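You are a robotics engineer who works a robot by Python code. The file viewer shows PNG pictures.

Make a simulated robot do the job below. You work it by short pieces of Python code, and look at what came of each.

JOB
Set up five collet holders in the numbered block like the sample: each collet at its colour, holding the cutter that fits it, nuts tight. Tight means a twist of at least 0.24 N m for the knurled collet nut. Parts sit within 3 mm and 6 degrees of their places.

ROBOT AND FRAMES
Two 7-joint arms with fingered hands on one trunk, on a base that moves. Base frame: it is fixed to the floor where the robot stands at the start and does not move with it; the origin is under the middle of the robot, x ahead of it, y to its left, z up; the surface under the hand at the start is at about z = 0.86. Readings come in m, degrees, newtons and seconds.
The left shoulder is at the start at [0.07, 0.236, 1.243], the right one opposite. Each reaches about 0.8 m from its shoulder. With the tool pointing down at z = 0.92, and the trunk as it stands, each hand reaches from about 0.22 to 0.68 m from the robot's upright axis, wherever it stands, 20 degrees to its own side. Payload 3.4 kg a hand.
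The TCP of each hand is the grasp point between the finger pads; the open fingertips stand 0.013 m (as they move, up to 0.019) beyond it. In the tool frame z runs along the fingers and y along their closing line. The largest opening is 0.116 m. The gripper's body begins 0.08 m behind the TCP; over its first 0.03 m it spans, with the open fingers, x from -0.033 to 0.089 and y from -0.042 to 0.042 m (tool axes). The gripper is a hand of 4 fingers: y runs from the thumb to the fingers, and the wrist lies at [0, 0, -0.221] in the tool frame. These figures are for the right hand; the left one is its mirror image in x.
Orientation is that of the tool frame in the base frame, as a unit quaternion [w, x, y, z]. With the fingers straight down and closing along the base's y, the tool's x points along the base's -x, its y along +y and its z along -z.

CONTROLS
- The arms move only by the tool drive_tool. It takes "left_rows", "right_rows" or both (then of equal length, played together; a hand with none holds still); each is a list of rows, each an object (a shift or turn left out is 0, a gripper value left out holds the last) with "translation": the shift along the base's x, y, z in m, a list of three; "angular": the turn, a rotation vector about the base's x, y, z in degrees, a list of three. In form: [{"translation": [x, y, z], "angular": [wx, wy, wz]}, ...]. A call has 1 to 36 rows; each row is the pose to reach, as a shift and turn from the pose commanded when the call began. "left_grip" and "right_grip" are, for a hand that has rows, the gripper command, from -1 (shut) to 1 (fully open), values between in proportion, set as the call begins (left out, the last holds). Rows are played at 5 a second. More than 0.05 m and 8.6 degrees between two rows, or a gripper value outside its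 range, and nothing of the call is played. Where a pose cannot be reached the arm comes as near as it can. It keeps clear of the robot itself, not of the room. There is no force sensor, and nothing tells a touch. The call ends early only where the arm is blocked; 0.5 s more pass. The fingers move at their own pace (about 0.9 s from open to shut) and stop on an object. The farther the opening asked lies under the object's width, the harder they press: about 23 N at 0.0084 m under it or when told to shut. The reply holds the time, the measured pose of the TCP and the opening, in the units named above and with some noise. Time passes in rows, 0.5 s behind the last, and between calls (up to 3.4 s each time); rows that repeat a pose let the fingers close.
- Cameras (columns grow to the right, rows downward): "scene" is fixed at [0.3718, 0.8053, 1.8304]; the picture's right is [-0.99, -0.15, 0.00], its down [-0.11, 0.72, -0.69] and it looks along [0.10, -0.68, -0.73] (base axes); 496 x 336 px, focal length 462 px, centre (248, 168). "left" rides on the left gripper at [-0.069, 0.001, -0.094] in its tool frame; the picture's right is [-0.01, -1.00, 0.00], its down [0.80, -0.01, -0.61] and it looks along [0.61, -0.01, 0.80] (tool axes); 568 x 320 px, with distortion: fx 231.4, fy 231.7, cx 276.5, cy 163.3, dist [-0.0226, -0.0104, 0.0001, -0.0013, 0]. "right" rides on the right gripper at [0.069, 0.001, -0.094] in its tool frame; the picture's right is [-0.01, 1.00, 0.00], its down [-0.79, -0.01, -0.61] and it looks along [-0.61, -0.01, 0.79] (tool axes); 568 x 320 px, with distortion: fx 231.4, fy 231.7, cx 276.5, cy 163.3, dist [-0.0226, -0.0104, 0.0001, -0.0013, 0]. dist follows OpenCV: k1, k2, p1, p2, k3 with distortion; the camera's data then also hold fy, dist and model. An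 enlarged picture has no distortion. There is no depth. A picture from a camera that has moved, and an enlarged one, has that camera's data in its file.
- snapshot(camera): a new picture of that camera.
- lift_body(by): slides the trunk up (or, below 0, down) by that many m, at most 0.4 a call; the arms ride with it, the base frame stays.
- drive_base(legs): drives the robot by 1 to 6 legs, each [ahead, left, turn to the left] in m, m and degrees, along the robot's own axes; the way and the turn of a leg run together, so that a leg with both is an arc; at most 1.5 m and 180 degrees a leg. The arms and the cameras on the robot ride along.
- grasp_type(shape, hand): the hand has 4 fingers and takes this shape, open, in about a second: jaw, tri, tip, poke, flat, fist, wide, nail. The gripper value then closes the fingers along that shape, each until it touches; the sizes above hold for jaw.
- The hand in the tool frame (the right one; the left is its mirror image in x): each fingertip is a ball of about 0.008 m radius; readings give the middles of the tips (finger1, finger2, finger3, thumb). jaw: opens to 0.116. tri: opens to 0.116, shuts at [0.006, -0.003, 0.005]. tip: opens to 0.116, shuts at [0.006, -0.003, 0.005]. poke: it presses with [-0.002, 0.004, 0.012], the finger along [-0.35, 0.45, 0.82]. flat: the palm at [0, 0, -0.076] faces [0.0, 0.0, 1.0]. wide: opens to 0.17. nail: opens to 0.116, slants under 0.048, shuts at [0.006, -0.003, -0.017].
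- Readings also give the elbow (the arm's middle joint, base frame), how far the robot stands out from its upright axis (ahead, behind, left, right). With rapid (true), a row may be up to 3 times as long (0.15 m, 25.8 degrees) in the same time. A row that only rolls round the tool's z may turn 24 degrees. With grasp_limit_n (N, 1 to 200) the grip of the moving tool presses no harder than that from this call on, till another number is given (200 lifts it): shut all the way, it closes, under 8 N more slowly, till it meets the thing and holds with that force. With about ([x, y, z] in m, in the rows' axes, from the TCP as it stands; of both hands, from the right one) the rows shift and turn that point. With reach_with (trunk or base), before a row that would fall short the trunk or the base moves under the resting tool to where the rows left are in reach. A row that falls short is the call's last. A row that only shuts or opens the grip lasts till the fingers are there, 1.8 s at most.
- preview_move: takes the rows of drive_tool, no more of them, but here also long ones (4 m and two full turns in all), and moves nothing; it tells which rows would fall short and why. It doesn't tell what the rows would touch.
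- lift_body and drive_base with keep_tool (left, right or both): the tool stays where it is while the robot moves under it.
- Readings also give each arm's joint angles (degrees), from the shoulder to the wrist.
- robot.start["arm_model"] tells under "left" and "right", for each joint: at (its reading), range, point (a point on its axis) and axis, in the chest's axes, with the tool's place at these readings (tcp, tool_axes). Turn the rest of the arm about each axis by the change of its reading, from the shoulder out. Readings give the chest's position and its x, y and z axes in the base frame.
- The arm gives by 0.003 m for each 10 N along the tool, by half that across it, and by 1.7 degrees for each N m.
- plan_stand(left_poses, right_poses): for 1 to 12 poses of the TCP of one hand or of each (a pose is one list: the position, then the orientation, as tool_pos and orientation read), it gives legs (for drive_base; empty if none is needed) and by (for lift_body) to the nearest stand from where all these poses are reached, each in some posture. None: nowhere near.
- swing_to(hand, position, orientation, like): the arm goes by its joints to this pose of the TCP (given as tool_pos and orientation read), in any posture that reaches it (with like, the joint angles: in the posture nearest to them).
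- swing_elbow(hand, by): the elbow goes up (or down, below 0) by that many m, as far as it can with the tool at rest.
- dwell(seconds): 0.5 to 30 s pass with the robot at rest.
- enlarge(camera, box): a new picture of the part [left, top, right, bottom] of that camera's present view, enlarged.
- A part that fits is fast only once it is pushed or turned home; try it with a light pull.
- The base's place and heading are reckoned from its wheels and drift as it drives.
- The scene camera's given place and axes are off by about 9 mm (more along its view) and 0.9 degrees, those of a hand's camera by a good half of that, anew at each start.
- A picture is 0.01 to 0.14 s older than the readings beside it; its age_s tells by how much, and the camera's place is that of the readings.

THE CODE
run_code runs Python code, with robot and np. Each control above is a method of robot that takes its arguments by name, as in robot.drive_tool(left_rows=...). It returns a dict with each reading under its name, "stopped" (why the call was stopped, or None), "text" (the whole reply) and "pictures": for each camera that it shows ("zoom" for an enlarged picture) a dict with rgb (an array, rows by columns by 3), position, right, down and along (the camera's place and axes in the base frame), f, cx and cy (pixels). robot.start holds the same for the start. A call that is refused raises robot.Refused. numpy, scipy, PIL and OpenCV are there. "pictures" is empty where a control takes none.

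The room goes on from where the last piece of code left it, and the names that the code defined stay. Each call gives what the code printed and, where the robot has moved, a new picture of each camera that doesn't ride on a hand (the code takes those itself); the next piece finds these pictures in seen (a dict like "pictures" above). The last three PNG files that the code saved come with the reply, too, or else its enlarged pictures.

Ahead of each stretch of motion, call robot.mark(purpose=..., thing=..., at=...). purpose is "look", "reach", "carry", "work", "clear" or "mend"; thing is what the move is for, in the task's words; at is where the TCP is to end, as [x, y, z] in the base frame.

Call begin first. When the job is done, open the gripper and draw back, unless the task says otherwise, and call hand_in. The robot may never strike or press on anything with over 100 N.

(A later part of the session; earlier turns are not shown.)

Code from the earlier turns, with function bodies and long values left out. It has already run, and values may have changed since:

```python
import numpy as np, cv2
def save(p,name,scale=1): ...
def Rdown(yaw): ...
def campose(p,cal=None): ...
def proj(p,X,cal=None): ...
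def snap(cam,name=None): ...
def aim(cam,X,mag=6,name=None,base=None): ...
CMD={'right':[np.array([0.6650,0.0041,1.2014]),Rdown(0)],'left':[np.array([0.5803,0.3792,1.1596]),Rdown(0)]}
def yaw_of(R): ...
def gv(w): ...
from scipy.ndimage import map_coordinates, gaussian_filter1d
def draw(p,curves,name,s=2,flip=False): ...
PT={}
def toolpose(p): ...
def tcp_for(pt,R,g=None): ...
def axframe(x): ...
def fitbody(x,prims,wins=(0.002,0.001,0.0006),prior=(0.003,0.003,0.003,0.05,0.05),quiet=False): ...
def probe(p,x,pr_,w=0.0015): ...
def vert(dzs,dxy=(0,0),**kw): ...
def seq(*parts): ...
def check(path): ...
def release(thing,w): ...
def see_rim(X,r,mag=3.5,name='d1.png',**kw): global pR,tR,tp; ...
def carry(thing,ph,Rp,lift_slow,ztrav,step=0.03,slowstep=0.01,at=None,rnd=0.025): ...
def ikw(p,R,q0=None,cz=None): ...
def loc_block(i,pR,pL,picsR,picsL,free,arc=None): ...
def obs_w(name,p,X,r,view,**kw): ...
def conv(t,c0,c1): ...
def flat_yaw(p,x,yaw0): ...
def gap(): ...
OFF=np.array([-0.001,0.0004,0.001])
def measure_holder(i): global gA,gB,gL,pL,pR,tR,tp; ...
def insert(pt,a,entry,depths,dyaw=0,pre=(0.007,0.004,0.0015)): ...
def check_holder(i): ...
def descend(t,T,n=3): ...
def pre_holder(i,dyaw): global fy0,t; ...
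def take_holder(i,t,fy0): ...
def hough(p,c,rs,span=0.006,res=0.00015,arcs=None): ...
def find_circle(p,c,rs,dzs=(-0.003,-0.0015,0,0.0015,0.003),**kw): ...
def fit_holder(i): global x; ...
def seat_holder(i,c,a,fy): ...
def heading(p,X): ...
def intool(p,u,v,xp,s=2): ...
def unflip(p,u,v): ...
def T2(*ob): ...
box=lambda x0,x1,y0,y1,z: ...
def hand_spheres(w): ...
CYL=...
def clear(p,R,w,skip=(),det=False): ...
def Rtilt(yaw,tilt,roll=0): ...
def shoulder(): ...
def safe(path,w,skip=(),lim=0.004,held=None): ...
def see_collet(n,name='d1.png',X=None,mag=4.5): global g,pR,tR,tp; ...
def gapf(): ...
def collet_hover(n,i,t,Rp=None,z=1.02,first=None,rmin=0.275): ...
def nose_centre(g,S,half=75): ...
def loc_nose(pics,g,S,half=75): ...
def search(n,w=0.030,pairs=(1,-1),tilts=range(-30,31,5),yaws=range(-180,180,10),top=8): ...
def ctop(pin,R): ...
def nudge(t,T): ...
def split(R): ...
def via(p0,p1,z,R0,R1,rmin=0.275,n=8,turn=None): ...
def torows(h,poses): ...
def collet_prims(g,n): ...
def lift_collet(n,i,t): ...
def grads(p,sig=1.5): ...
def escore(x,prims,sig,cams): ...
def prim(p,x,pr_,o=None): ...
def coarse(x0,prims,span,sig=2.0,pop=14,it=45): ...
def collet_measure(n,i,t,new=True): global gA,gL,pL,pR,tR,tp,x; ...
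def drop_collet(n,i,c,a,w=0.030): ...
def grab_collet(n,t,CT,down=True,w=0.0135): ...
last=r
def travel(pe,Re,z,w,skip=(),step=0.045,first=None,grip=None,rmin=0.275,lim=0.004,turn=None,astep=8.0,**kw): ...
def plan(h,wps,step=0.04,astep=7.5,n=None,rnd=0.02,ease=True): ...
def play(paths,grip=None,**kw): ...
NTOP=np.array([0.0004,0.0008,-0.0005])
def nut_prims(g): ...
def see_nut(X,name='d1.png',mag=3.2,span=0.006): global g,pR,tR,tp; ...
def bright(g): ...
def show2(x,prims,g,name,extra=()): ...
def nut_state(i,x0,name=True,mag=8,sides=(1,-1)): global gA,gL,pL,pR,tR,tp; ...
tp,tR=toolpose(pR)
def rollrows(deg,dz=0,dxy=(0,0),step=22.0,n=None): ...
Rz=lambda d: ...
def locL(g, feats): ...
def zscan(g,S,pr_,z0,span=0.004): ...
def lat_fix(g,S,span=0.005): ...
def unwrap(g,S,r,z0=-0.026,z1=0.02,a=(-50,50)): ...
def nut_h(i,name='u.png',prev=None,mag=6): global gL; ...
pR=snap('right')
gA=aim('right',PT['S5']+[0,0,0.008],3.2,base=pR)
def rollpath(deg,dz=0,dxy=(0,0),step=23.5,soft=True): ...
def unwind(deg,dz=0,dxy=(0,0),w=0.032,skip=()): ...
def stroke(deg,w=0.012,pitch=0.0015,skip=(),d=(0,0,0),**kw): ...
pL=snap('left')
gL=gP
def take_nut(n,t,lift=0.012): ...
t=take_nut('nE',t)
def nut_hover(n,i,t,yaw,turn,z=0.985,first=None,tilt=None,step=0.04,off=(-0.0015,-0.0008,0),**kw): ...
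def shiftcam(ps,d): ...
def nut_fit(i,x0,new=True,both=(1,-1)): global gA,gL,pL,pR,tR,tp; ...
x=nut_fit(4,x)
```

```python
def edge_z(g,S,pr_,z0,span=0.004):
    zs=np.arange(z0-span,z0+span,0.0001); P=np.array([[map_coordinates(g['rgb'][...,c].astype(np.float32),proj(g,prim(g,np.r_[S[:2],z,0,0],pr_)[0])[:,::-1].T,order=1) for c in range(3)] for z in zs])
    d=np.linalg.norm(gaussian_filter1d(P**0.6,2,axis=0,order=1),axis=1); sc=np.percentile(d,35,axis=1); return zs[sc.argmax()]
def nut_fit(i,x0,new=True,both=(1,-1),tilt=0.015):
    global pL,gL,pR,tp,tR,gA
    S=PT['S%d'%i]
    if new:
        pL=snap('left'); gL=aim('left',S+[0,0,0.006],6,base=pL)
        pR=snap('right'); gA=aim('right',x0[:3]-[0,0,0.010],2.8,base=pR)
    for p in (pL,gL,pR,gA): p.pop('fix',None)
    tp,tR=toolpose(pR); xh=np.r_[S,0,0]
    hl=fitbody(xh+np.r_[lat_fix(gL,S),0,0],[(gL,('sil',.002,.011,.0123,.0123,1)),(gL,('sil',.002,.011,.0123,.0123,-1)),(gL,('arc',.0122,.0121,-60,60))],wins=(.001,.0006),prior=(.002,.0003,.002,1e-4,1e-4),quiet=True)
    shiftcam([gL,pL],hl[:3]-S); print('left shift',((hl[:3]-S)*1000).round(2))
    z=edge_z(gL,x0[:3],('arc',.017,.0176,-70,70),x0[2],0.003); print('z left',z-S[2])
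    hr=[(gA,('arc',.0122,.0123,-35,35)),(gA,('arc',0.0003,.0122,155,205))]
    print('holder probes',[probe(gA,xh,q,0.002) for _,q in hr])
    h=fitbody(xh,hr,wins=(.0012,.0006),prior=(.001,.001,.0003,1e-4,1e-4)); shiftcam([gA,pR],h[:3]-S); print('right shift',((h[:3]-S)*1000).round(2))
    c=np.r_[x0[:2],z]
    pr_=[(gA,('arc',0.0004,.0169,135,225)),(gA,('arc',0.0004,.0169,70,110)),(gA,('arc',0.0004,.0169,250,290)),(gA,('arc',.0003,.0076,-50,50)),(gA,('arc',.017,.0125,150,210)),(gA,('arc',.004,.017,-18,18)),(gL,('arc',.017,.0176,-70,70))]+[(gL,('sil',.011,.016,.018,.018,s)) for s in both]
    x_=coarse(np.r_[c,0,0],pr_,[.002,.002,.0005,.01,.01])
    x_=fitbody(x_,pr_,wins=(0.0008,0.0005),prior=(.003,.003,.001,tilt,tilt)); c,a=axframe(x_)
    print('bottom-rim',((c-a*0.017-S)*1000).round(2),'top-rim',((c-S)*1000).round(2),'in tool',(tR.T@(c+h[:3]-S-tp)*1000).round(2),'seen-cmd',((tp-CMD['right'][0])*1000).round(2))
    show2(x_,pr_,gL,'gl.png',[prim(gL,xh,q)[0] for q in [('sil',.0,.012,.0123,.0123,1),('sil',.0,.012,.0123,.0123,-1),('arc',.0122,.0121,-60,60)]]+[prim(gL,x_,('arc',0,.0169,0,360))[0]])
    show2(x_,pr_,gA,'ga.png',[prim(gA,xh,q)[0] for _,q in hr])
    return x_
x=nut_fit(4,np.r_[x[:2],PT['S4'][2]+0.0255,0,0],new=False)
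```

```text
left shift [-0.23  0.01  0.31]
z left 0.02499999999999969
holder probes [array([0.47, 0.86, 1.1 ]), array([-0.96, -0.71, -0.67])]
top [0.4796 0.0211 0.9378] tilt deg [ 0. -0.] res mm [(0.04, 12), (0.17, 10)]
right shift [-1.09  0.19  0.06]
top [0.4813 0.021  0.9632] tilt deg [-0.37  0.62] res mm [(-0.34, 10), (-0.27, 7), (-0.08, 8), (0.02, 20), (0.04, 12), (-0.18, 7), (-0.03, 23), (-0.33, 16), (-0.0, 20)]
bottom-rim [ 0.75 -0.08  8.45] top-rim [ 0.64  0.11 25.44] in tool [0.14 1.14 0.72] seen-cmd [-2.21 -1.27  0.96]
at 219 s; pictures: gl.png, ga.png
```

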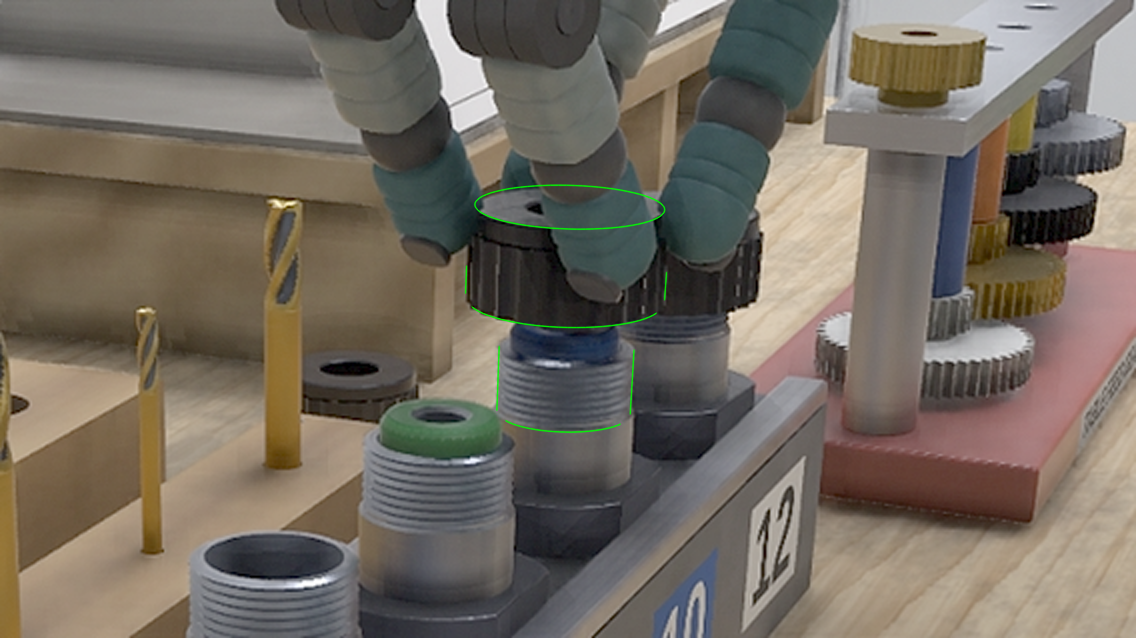

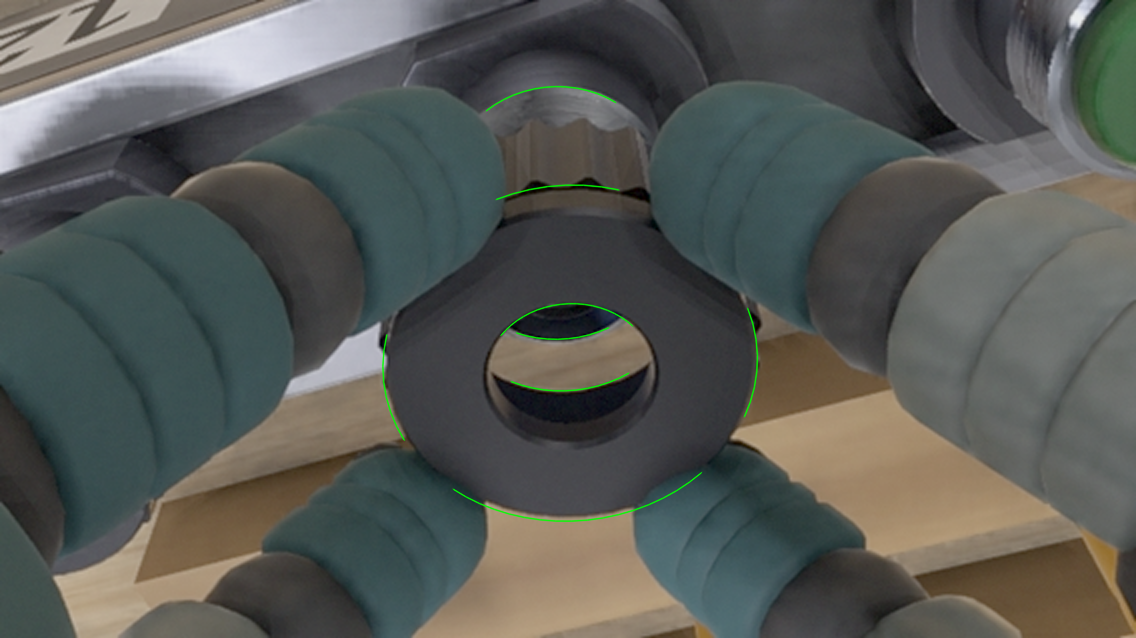

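```python
p0,R0=CMD['right']; d=np.array([-0.0006,0.0001,0])
r=play({'right':[(p0+d+[0,0,-0.003],R0),(p0+d+[0,0,-0.006],R0)]})
x=nut_fit(4,x+np.r_[d+[0,0,-0.006],0,0])
```

```text
t=220.3 right pos [0.4803 0.0188 0.9576] err mm [-1.  -2.8  0.6] deg [ 0.11 -0.04 -0.22] w 0.0112 q [48.3, 49.8, -88.5, 111.7, -127.4, 72.8, -166.5] chest z 1.4168
   tips [[0.0193, 0.0151, 0.0052], [-0.0194, 0.0143, 0.0044], [-0.0193, -0.0149, 0.0037], [0.0181, -0.0127, 0.0051]]
left shift [-0.16  0.01  0.3 ]
z left 0.018444334729148304
holder probes [array([0.05, 1.59, 1.68]), array([-1.43, -1.35,  0.31])]
top [0.4783 0.0215 0.9421] tilt deg [ 0. -0.] res mm [(0.03, 13), (0.01, 10)]
right shift [-2.39  0.56  4.34]
top [0.4804 0.0215 0.955 ] tilt deg [-2.72 -2.77] res mm [(0.1, 18), (-0.2, 8), (-0.04, 7), (0.12, 19), (-0.02, 9), (-0.17, 7), (-0.01, 26), (-0.25, 20), (-0.16, 20)]
bottom-rim [0.51 1.41 0.28] top-rim [-0.29  0.59 17.24] in tool [ 2.64  1.48 -3.69] seen-cmd [-2.04 -2.27 -1.37]
at 220 s; pictures: scene, gl.png, ga.png
```

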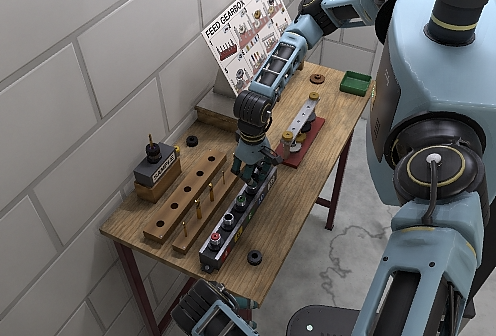

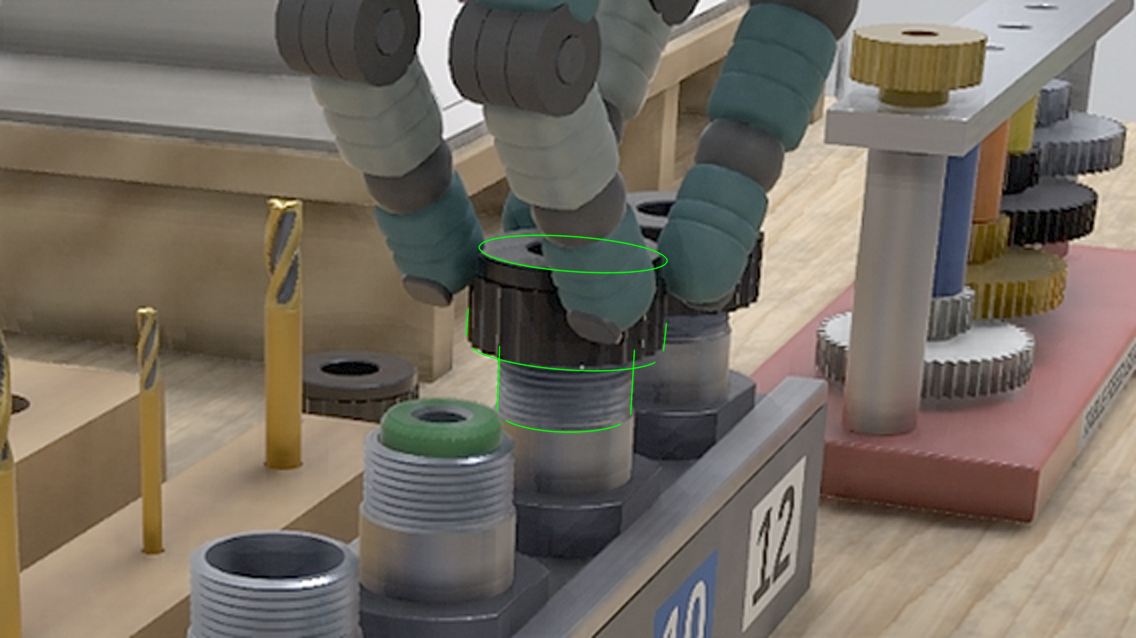

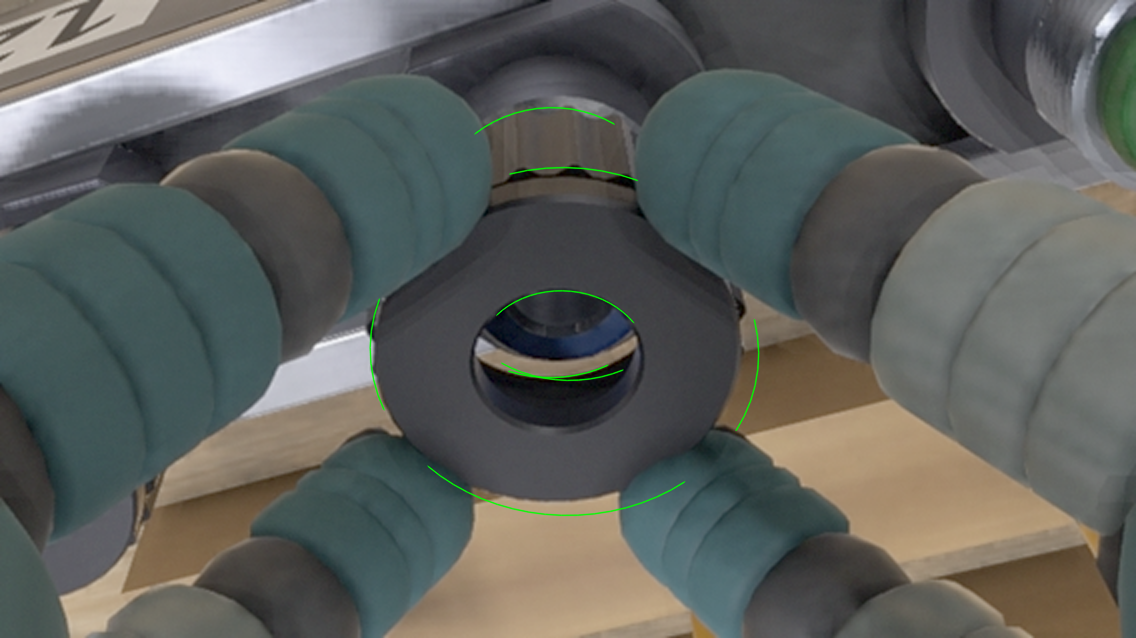

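```python
r=vert([-0.002,-0.004,-0.0055])
nut_h(4); pR=snap('right'); gA=aim('right',PT['S4']+[0,0,0.008],3.2,base=pR); save(bright(gA),'ga.png',2); draw(bright(gL),[],'gl.png',flip=True)
```

```text
t=221.1 right pos [0.4809 0.0203 0.9536] err mm [-0.4 -1.3  2.1] deg [ 0.14  0.07 -0.22] w 0.0112 q [48.0, 49.4, -88.6, 110.9, -127.6, 72.3, -166.6] chest z 1.4168
   tips [[0.0192, 0.0137, 0.0052], [-0.0194, 0.0143, 0.0044], [-0.0193, -0.0149, 0.0037], [0.0181, -0.0127, 0.0051]]
at 221 s; pictures: scene, u.png, ga.png, gl.png
```

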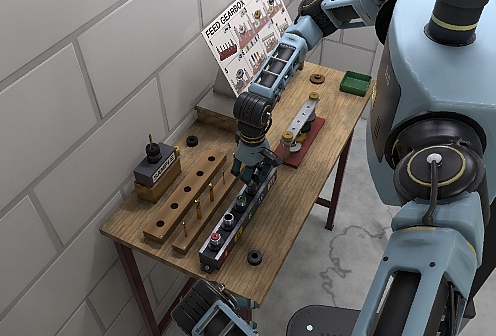

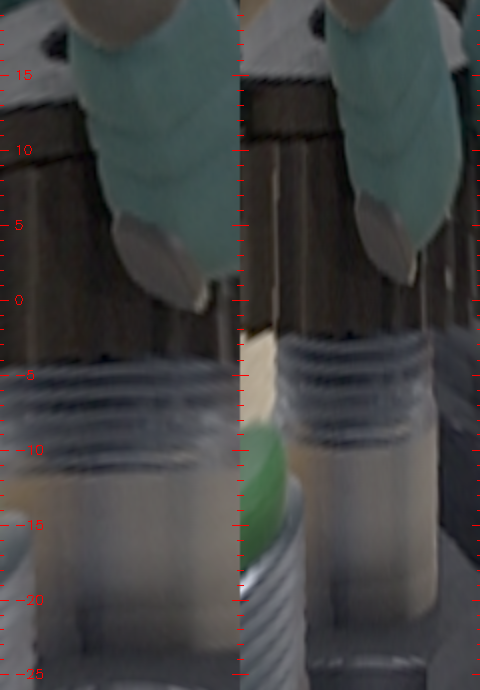

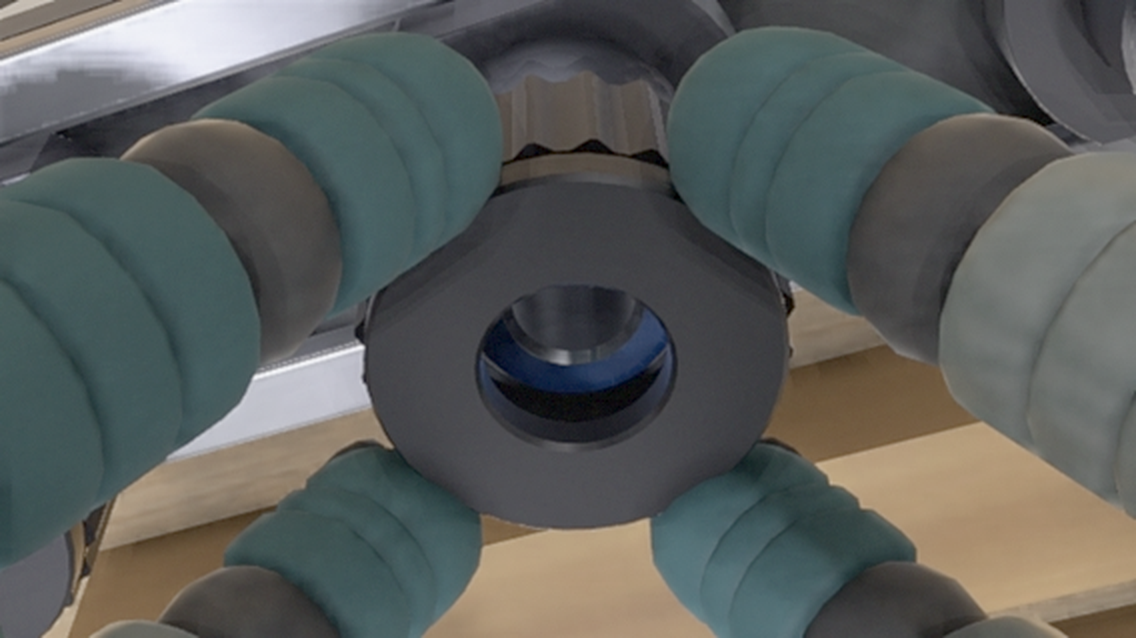

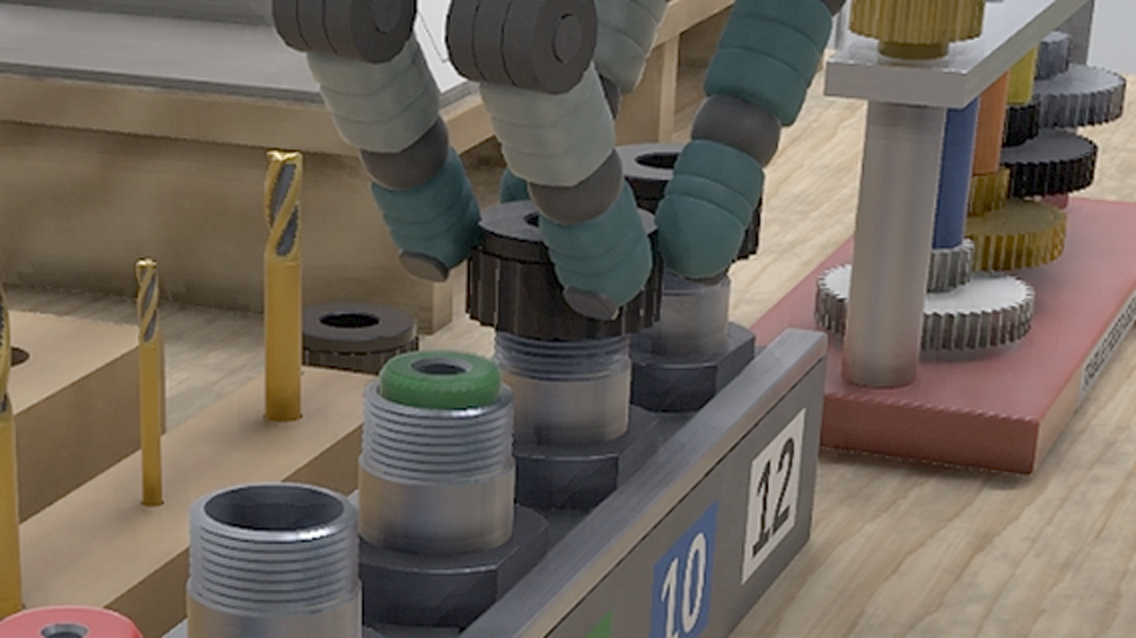

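```python
def first_stroke(deg,i,dz):
    path=rollpath(-deg,dz); safe(path,0.012,('table','S%d'%i))
    robot.mark(purpose='work',thing='collet nut',at=path[-1][0].tolist()); return play({'right':path})
gP=gL; r=first_stroke(335,4,-0.001); nut_h(4,prev=gP)
print(last["right joints allow a turn about the tool's z of"]); t=see_nut(PT['S4']+[0,0,0.013],span=0.003)
```

```text
clearance (0.009800000000000001, 'S5', array([0.481, 0.022, 0.951])) rows 16
t=224.9 right pos [0.4802 0.0196 0.9525] err mm [-1.1 -2.   2. ] deg [-0.1   0.13 -0.48] w 0.0112 q [5.3, 31.5, -37.4, 110.2, -152.0, 93.9, 143.2] chest z 1.4175
   tips [[0.0192, 0.0137, 0.0052], [-0.0194, 0.0143, 0.0044], [-0.0193, -0.0149, 0.0037], [0.0185, -0.0141, 0.0049]]
[40.0, -350.0]
top [0.4806 0.0196 0.9487] tilt deg [-0. -0.] res mm [(-0.01, 28), (0.01, 27), (-0.04, 22), (0.06, 17)]
in tool [-0.81  0.51  1.54] seen-cmd [-0.0016 -0.0023 -0.0003]
at 225 s; pictures: scene, u.png, d1.png
```

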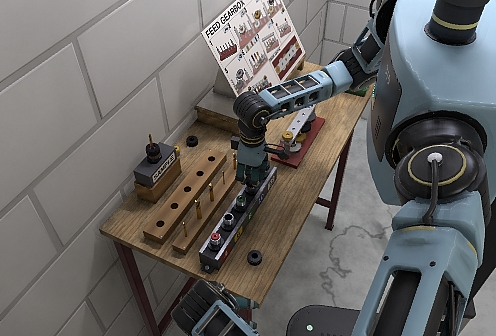

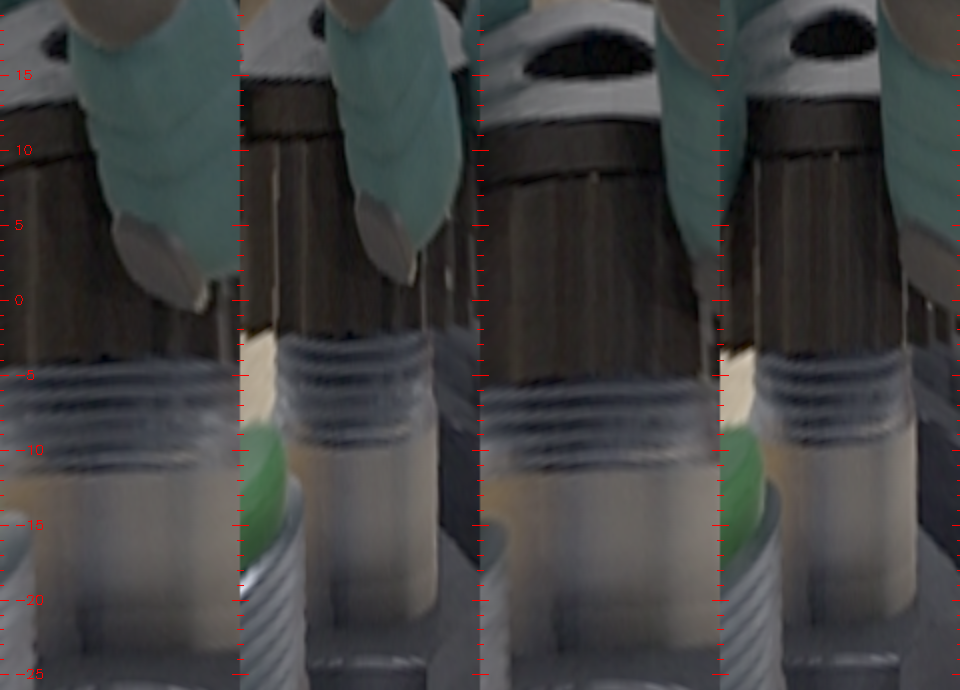

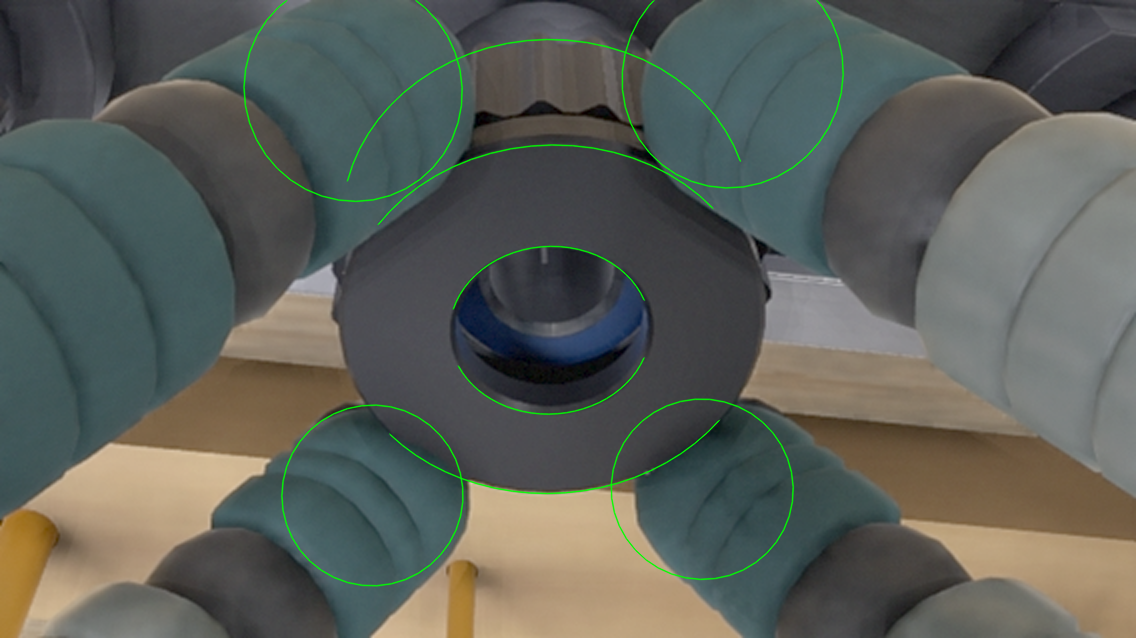

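```python
print(last['right_elbow'])
for w in (0.028,0.030,0.032):
    for z in (0.949,0.945):
        print(w,z,min((clear(np.r_[PT['S4'][:2],z],Rdown(y),w,('table','S4'),True)[0] for y in range(0,180,6)),key=lambda q:q[1]))
r=unwind(335,dz=-0.0015,w=0.030,skip=('S4',))
print(last["right joints allow a turn about the tool's z of"]); t=see_nut(PT['S4']+[0,0,0.013],span=0.003)
```

```text
[0.2421, -0.1735, 1.1801]
0.028 0.949 ('S5', 4.4)
0.028 0.945 ('S5', 2.9)
0.03 0.949 ('S5', 3.7)
0.03 0.945 ('S5', 2.3)
0.032 0.949 ('S5', 3.0)
0.032 0.945 ('S5', 1.6)
clearance (0.0035, 'S5', array([0.481, 0.022, 0.949])) rows 17
Traceback (most recent call last):
  File "code126", line 5, in <module>
    r=unwind(335,dz=-0.0015,w=0.030,skip=('S4',))
  File "code113", line 8, in unwind
    p0,R0=CMD['right']; path=[(p0.copy(),R0.copy())]+rollpath(deg,dz,dxy); safe(path,w,('table',)+skip)
                                                                           ~~~~^^^^^^^^^^^^^^^^^^^^^^^^
  File "code63", line 22, in safe
    print('clearance',worst,'rows',len(path)); assert worst[0]>lim
                                                      ^^^^^^^^^^^^
AssertionError
at 225 s; pictures: none, as the robot has not moved
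```

```python
def unwind(deg,dz=0,dxy=(0,0),w=0.028,skip=(),lim=0.002):
    p0,R0=CMD['right']; path=[(p0.copy(),R0.copy())]+rollpath(deg,dz,dxy); safe(path,w,('table',)+skip,lim)
    robot.mark(purpose='reach',thing='collet nut',at=path[-1][0].tolist())
    return play({'right':path},{'right':gv(w)})
print(CMD['right'][0])
r=unwind(335,dz=-0.0008,dxy=(0.0003,0.0005),skip=('S4',))
print(last["right joints allow a turn about the tool's z of"]); t=see_nut(PT['S4']+[0,0,0.013],span=0.003)
```

```text
[0.4813 0.0216 0.9505]
clearance (0.005, 'S5', array([0.482, 0.022, 0.95 ])) rows 17
t=229.6 right pos [0.4807 0.0206 0.9501] err mm [-0.9 -1.5  0.4] deg [0.04 0.11 0.11] w 0.0281 q [56.5, 48.5, -99.1, 110.0, -125.0, 67.3, -163.6] chest z 1.4175
   tips [[0.0188, 0.0219, 0.0043], [-0.0187, 0.0217, 0.0031], [-0.0189, -0.0218, 0.004], [0.0179, -0.0217, 0.0048]]
[360.0, -10.0]
top [0.4801 0.0197 0.9498] tilt deg [ 0. -0.] res mm [(-0.05, 27), (0.04, 26), (-0.1, 21), (0.03, 18)]
in tool [-0.56  0.02 -1.29] seen-cmd [-0.002  -0.0021 -0.0012]
at 230 s; pictures: scene, d1.png
```

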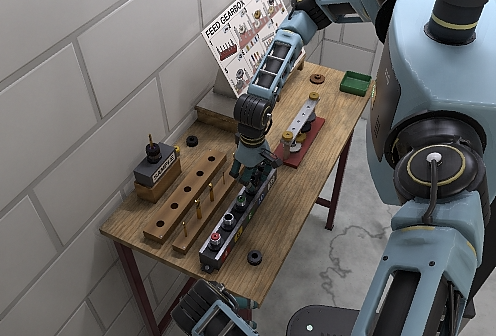

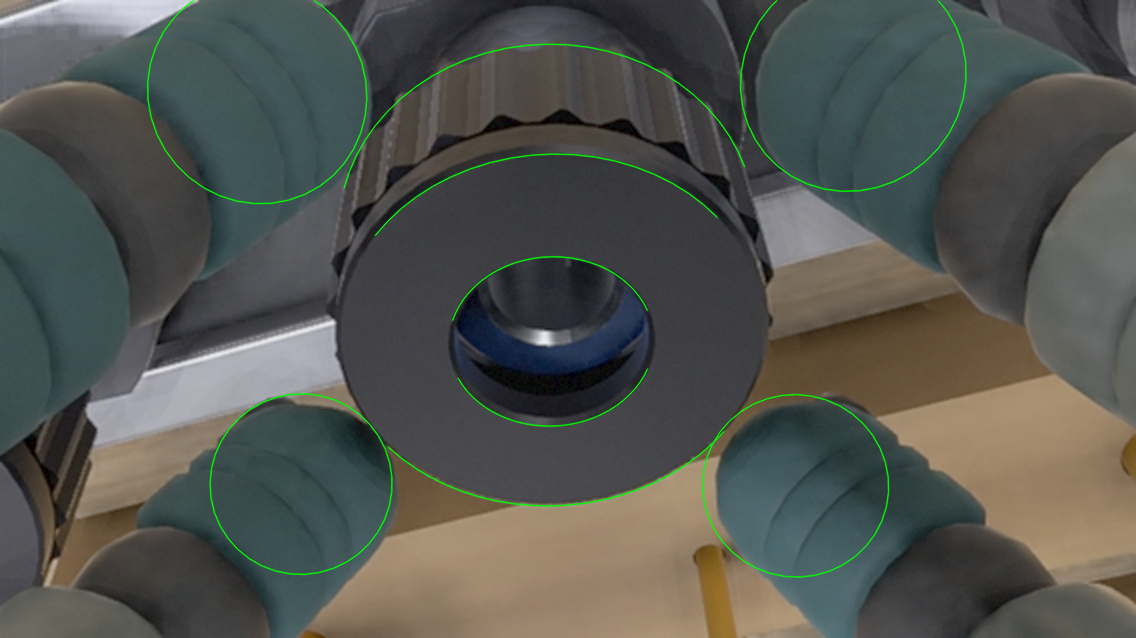

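```python
r=stroke(335,skip=('S4',),d=(0.0001,-0.0005,0))
r=unwind(335,dz=0.0002,skip=('S4',))
r=stroke(335,skip=('S4',))
gP=gL; nut_h(4,prev=gP); t=see_nut(PT['S4']+[0,0,0.010],span=0.003); print(CMD['right'][0],yaw_of(CMD['right'][1]))
```

```text
clearance (0.0092, 'S5', array([0.482, 0.022, 0.949])) rows 18
t=234.4 right pos [0.4809 0.0205 0.9503] err mm [-0.8 -1.1  2. ] deg [ 0.02  0.23 -0.02] w 0.012 q [6.3, 32.6, -38.8, 109.7, -150.8, 92.7, 143.9] chest z 1.4176
   tips [[0.0189, 0.0118, 0.003], [-0.0196, 0.0123, 0.0038], [-0.0185, -0.0126, 0.0041], [0.0194, -0.0127, 0.0038]]
clearance (0.0040999999999999995, 'S5', array([0.482, 0.022, 0.949])) rows 17
t=239.0 right pos [0.4809 0.0197 0.9498] err mm [-0.8 -1.9  1.3] deg [-0.04 -0.11 -0.11] w 0.0285 q [57.1, 48.6, -99.9, 110.1, -125.0, 67.0, -163.1] chest z 1.4175
   tips [[0.019, 0.0219, 0.005], [-0.018, 0.022, 0.0047], [-0.0193, -0.0218, 0.005], [0.0183, -0.0226, 0.0052]]
clearance (0.0086, 'S5', array([0.482, 0.022, 0.947])) rows 18
t=243.8 right pos [0.4807 0.0191 0.9486] err mm [-1.  -2.5  1.5] deg [ 0.15  0.33 -0.36] w 0.015 q [6.5, 33.0, -39.2, 109.6, -150.4, 92.2, 144.4] chest z 1.4188
   tips [[0.0192, 0.0107, 0.0029], [-0.0189, 0.011, 0.0031], [-0.0188, -0.0114, 0.0024], [0.0199, -0.0118, 0.0028]]
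top [0.4798 0.0204 0.9475] tilt deg [ 0. -0.] res mm [(-0.04, 26), (0.03, 25), (-0.06, 22), (0.03, 20)]
in tool [ 0.21  0.59 -0.29] seen-cmd [-0.0017 -0.0018  0.    ]
[0.4817 0.0216 0.9471] -11.000000000000032
at 244 s; pictures: scene, u.png, d1.png
```

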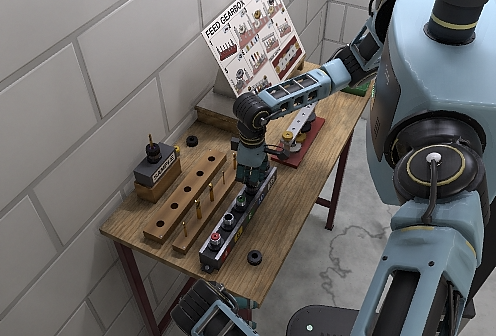

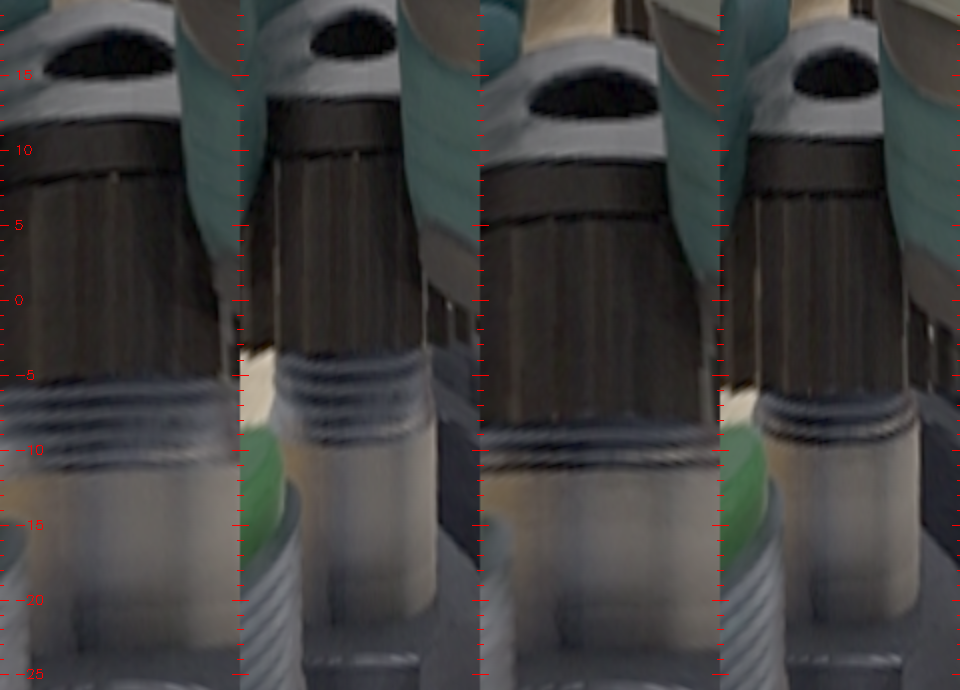

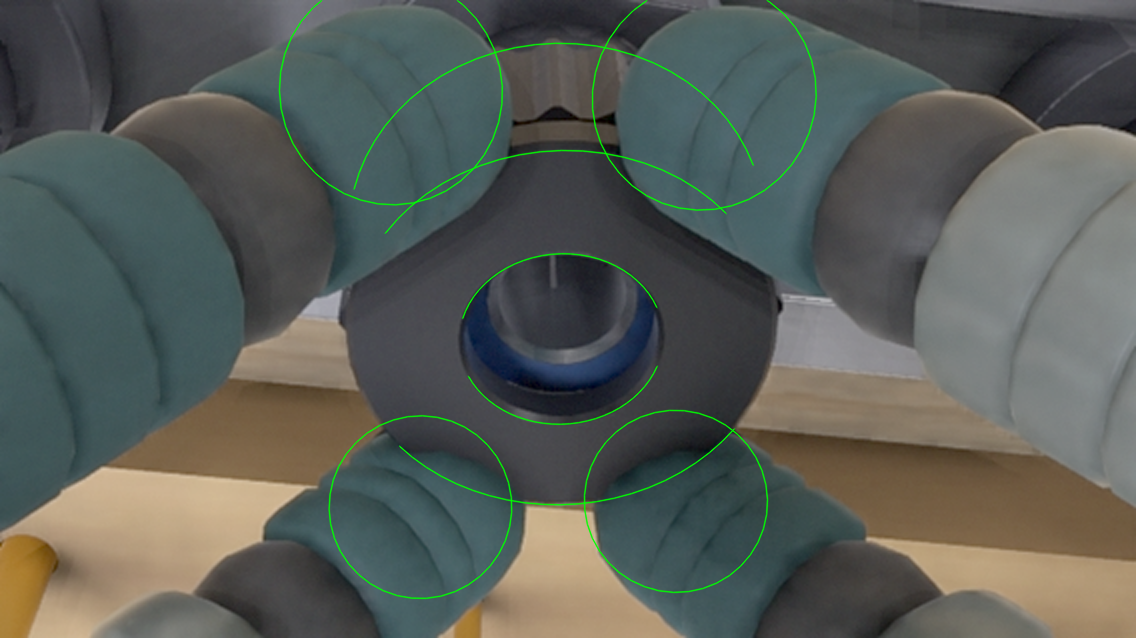

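```python
r=unwind(335,dz=0.0003,dxy=(0.0002,0.0002),skip=('S4',))
r=stroke(265,skip=('S4',))
gP=gL; nut_h(4,prev=gP); t=see_nut(PT['S4']+[0,0,0.009],span=0.003); print(CMD['right'][0],yaw_of(CMD['right'][1]))
TURN={5:562,4:1270}
```

```text
clearance (0.0038, 'S5', array([0.482, 0.022, 0.947])) rows 17
t=248.3 right pos [0.4807 0.0187 0.9488] err mm [-1.2 -3.1  1.4] deg [0.   0.   0.11] w 0.0278 q [57.5, 48.4, -100.5, 109.8, -124.7, 66.6, -163.3] chest z 1.4187
   tips [[0.0193, 0.0221, 0.004], [-0.0193, 0.0219, 0.0037], [-0.0189, -0.0231, 0.0056], [0.0187, -0.0228, 0.0049]]
clearance (0.0086, 'S5', array([0.482, 0.022, 0.947])) rows 15
t=252.5 right pos [0.4806 0.0202 0.9478] err mm [-1.3 -1.6  1.5] deg [-0.17  0.3  -0.02] w 0.0133 q [18.5, 41.7, -54.6, 109.3, -141.3, 85.8, 83.8] chest z 1.4187
   tips [[0.0189, 0.0128, 0.0032], [-0.0192, 0.0116, 0.0021], [-0.019, -0.0098, 0.0028], [0.0202, -0.0113, 0.0031]]
top [0.4796 0.0218 0.9446] tilt deg [ 0. -0.] res mm [(-0.02, 28), (0.03, 27), (-0.04, 22), (0.04, 20)]
in tool [-0.66  1.32  1.67] seen-cmd [-0.0015 -0.0012 -0.    ]
[0.4819 0.0218 0.9463] 58.99999999999999
at 253 s; pictures: scene, u.png, d1.png
```

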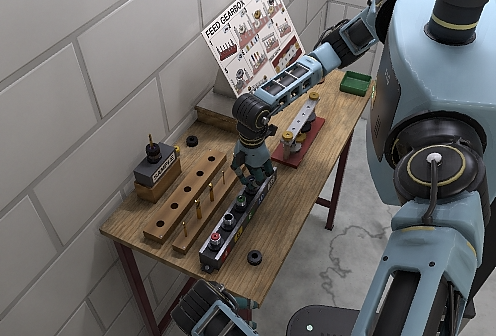

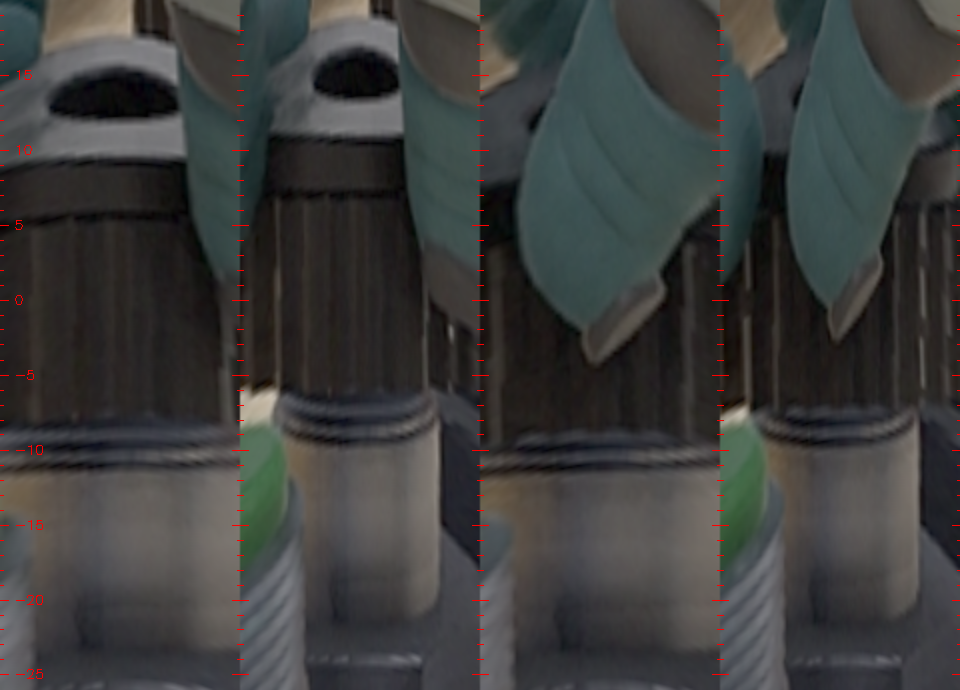

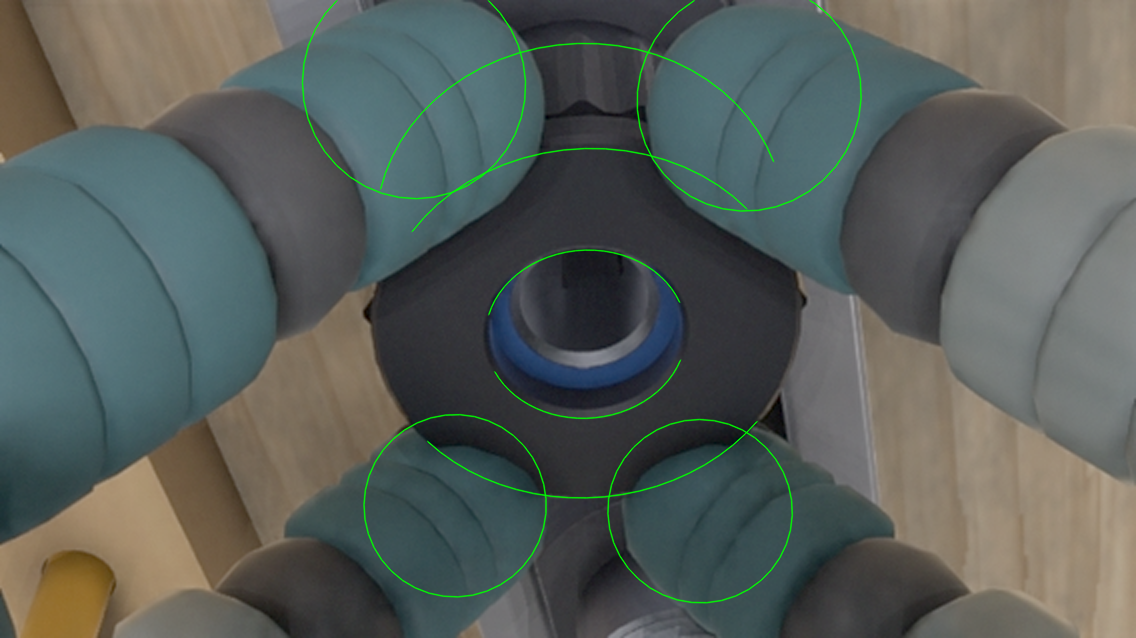

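```python
CYL['S4']=(CYL['S4'][0],CYL['S4'][1],0.018,0.9475)
for yaw in range(100,300,20): print(yaw,clear(PT['nA']-[0,0,0.002],Rdown(yaw),0.034,('table','nA'),True),ikw(PT['nA'],Rdown(yaw)))
for yaw in (0,270,340): print(ikw(PT['S1']+[0,0,.014],Rdown(yaw)))
for yaw in (0,90): print(min((clear(PT['S1']+[0,0,0.012],Rdown(y),0.028,('table','S1'),True)[0] for y in range(0,360,6)),key=lambda q:q[1]))
```

```text
100 [('block', 2.4), ('F1', 12.6), ('S1', 19.2)] (array([  43.7,   11.6,  -97. ,   81.5, -134.9,   70.6,   70.8]), np.float64(0.0))
120 [('block', 6.5), ('F1', 11.6), ('S1', 18.2)] (array([  43.7,   11.6,  -97. ,   81.5, -134.9,   70.6,   50.8]), np.float64(0.0))
140 [('block', 15.9), ('F1', 22.5), ('S1', 29.2)] (array([  43.7,   11.6,  -97. ,   81.5, -134.9,   70.6,   30.8]), np.float64(0.0))
160 [('block', 29.8), ('S1', 35.2), ('S2', 39.1)] (array([  43.7,   11.6,  -97. ,   81.5, -134.9,   70.6,   10.8]), np.float64(0.0))
180 [('block', 17.6), ('F2', 24.0), ('S2', 30.7)] (array([  43.7,   11.6,  -97. ,   81.5, -134.9,   70.6,   -9.2]), np.float64(0.0))
200 [('block', 7.4), ('F2', 13.2), ('S2', 19.8)] (array([  43.7,   11.6,  -97. ,   81.5, -134.9,   70.6,  -29.2]), np.float64(0.0))
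220 [('block', 2.7), ('F2', 14.1), ('S2', 20.7)] (array([  43.7,   11.6,  -97. ,   81.5, -134.9,   70.6,  -49.2]), np.float64(0.0))
240 [('block', 2.9), ('F1', 11.6), ('F2', 14.2)] (array([  43.7,   11.6,  -97. ,   81.5, -134.9,   70.6,  290.8]), np.float64(0.0))
260 [('block', 3.2), ('F1', 12.7), ('F2', 13.1)] (array([  43.7,   11.6,  -97. ,   81.5, -134.9,   70.6,  270.8]), np.float64(0.0))
280 [('block', 2.4), ('F1', 12.6), ('S1', 19.2)] (array([  43.7,   11.6,  -97. ,   81.5, -134.9,   70.6,  250.8]), np.float64(0.0))
(array([  59.7,    9.9,  -97. ,   76.4, -117.3,   72.3,  162.6]), np.float64(0.0))
(array([  59.7,    9.9,  -97. ,   76.4, -117.3,   72.3,  252.6]), np.float64(0.0))
(array([  59.7,    9.9,  -97. ,   76.4, -117.3,   72.3,  182.6]), np.float64(0.0))
('S2', 14.8)
('S2', 14.8)
at 253 s; pictures: none, as the robot has not moved
```

```python
release('collet nut',0.032)
OFF[:]=[-0.001,-0.001,0]
Rp=Rdown(168); pe=tcp_for(PT['nA']+[0,0,0.022],Rp,NTOP)
robot.mark(purpose='reach',thing='collet nut',at=(pe-[0,0,0.022]).tolist())
r=travel(pe,Rp,0.985,0.032,skip=('table','S4'),step=0.04,first=(0.015,0.008),turn=109,lim=0.0025,astep=8.4)
t=see_nut(PT['nA'])
```

```text
t=253.5 right pos [0.4803 0.0198 0.9481] err mm [-1.6 -2.   1.8] deg [-0.21  0.14  0.08] w 0.0326 q [18.6, 41.7, -54.7, 109.4, -141.3, 85.9, 83.7] chest z 1.4184
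   tips [[0.0191, 0.024, 0.004], [-0.019, 0.0238, 0.0035], [-0.0189, -0.0252, 0.0054], [0.0188, -0.0237, 0.0056]]
clearance (0.012199999999999999, 'nA', array([0.45 , 0.205, 0.899])) rows 21
t=258.1 right pos [0.4486 0.2036 0.9001] err mm [-1.  -1.   0.7] deg [-0.2   0.25  0.07] w 0.0326 q [39.0, 13.5, -88.9, 86.8, -139.6, 77.9, 0.4] chest z 1.4186
   tips [[0.0191, 0.024, 0.004], [-0.019, 0.0238, 0.0035], [-0.0188, -0.0244, 0.0042], [0.0188, -0.0237, 0.0056]]
top [0.4474 0.2009 0.8768] tilt deg [-0.  0.] res mm [(-0.13, 27), (0.07, 28), (-0.06, 22), (0.06, 20)]
in tool [-0.79  1.26 21.02] seen-cmd [-0.0011 -0.0026 -0.0016]
at 258 s; pictures: scene, d1.png
```

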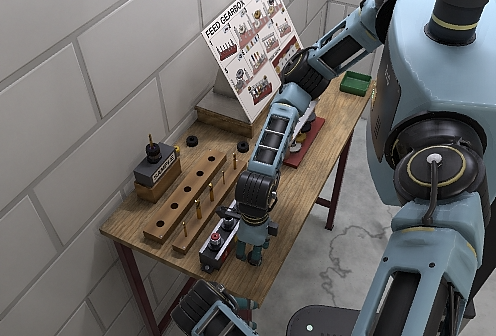

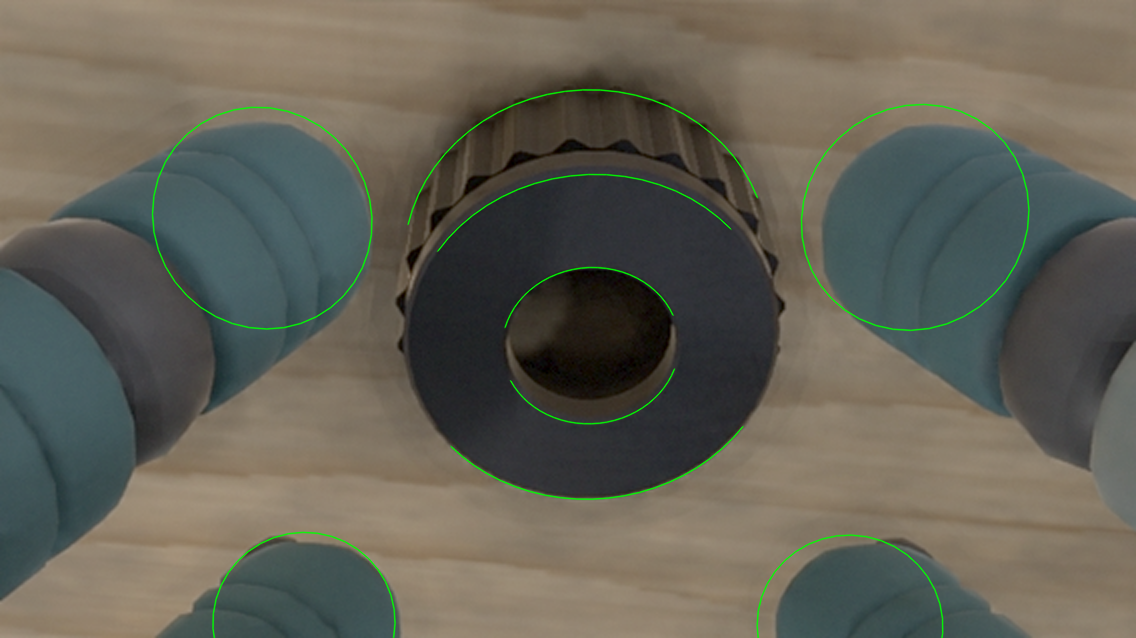

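```python
t=take_nut('nA',t)
```

```text
t=259.2 right pos [0.4472 0.2039 0.8768] err mm [-1.1 -0.4 -0.4] deg [-0.1   0.13  0.07] w 0.0326 q [37.7, 11.9, -90.0, 82.0, -140.7, 74.3, -0.5] chest z 1.4186
   tips [[0.0191, 0.024, 0.004], [-0.019, 0.0238, 0.0035], [-0.0188, -0.0244, 0.0042], [0.0188, -0.0237, 0.0056]]
t=260.6 right pos [0.4473 0.2038 0.8763] err mm [-1.  -0.5 -0.9] deg [-0.1   0.13 -0.06] w 0.0165 q [37.6, 11.9, -90.0, 81.9, -140.7, 74.2, -0.5] chest z 1.4186
   tips [[0.0181, 0.0122, 0.0039], [-0.0194, 0.0133, 0.0032], [-0.0194, -0.0139, 0.004], [0.0194, -0.0138, 0.0035]]
t=261.6 right pos [0.4479 0.2037 0.8888] err mm [-0.4 -0.6 -0.4] deg [-0.1   0.13 -0.06] w 0.0162 q [37.5, 12.8, -88.4, 84.8, -141.0, 76.8, -0.4] chest z 1.4182
   tips [[0.0181, 0.0122, 0.0039], [-0.0187, 0.0119, 0.0021], [-0.0192, -0.0129, 0.0027], [0.0194, -0.0138, 0.0035]]
top [0.446  0.205  0.8897] tilt deg [ 0. -0.] res mm [(-0.06, 28), (0.06, 27), (-0.05, 22), (0.16, 19)]
in tool [-0.22 -0.11 -3.25] seen-cmd [-0.0021  0.0005 -0.0027]
at 262 s; pictures: scene, d1.png
```

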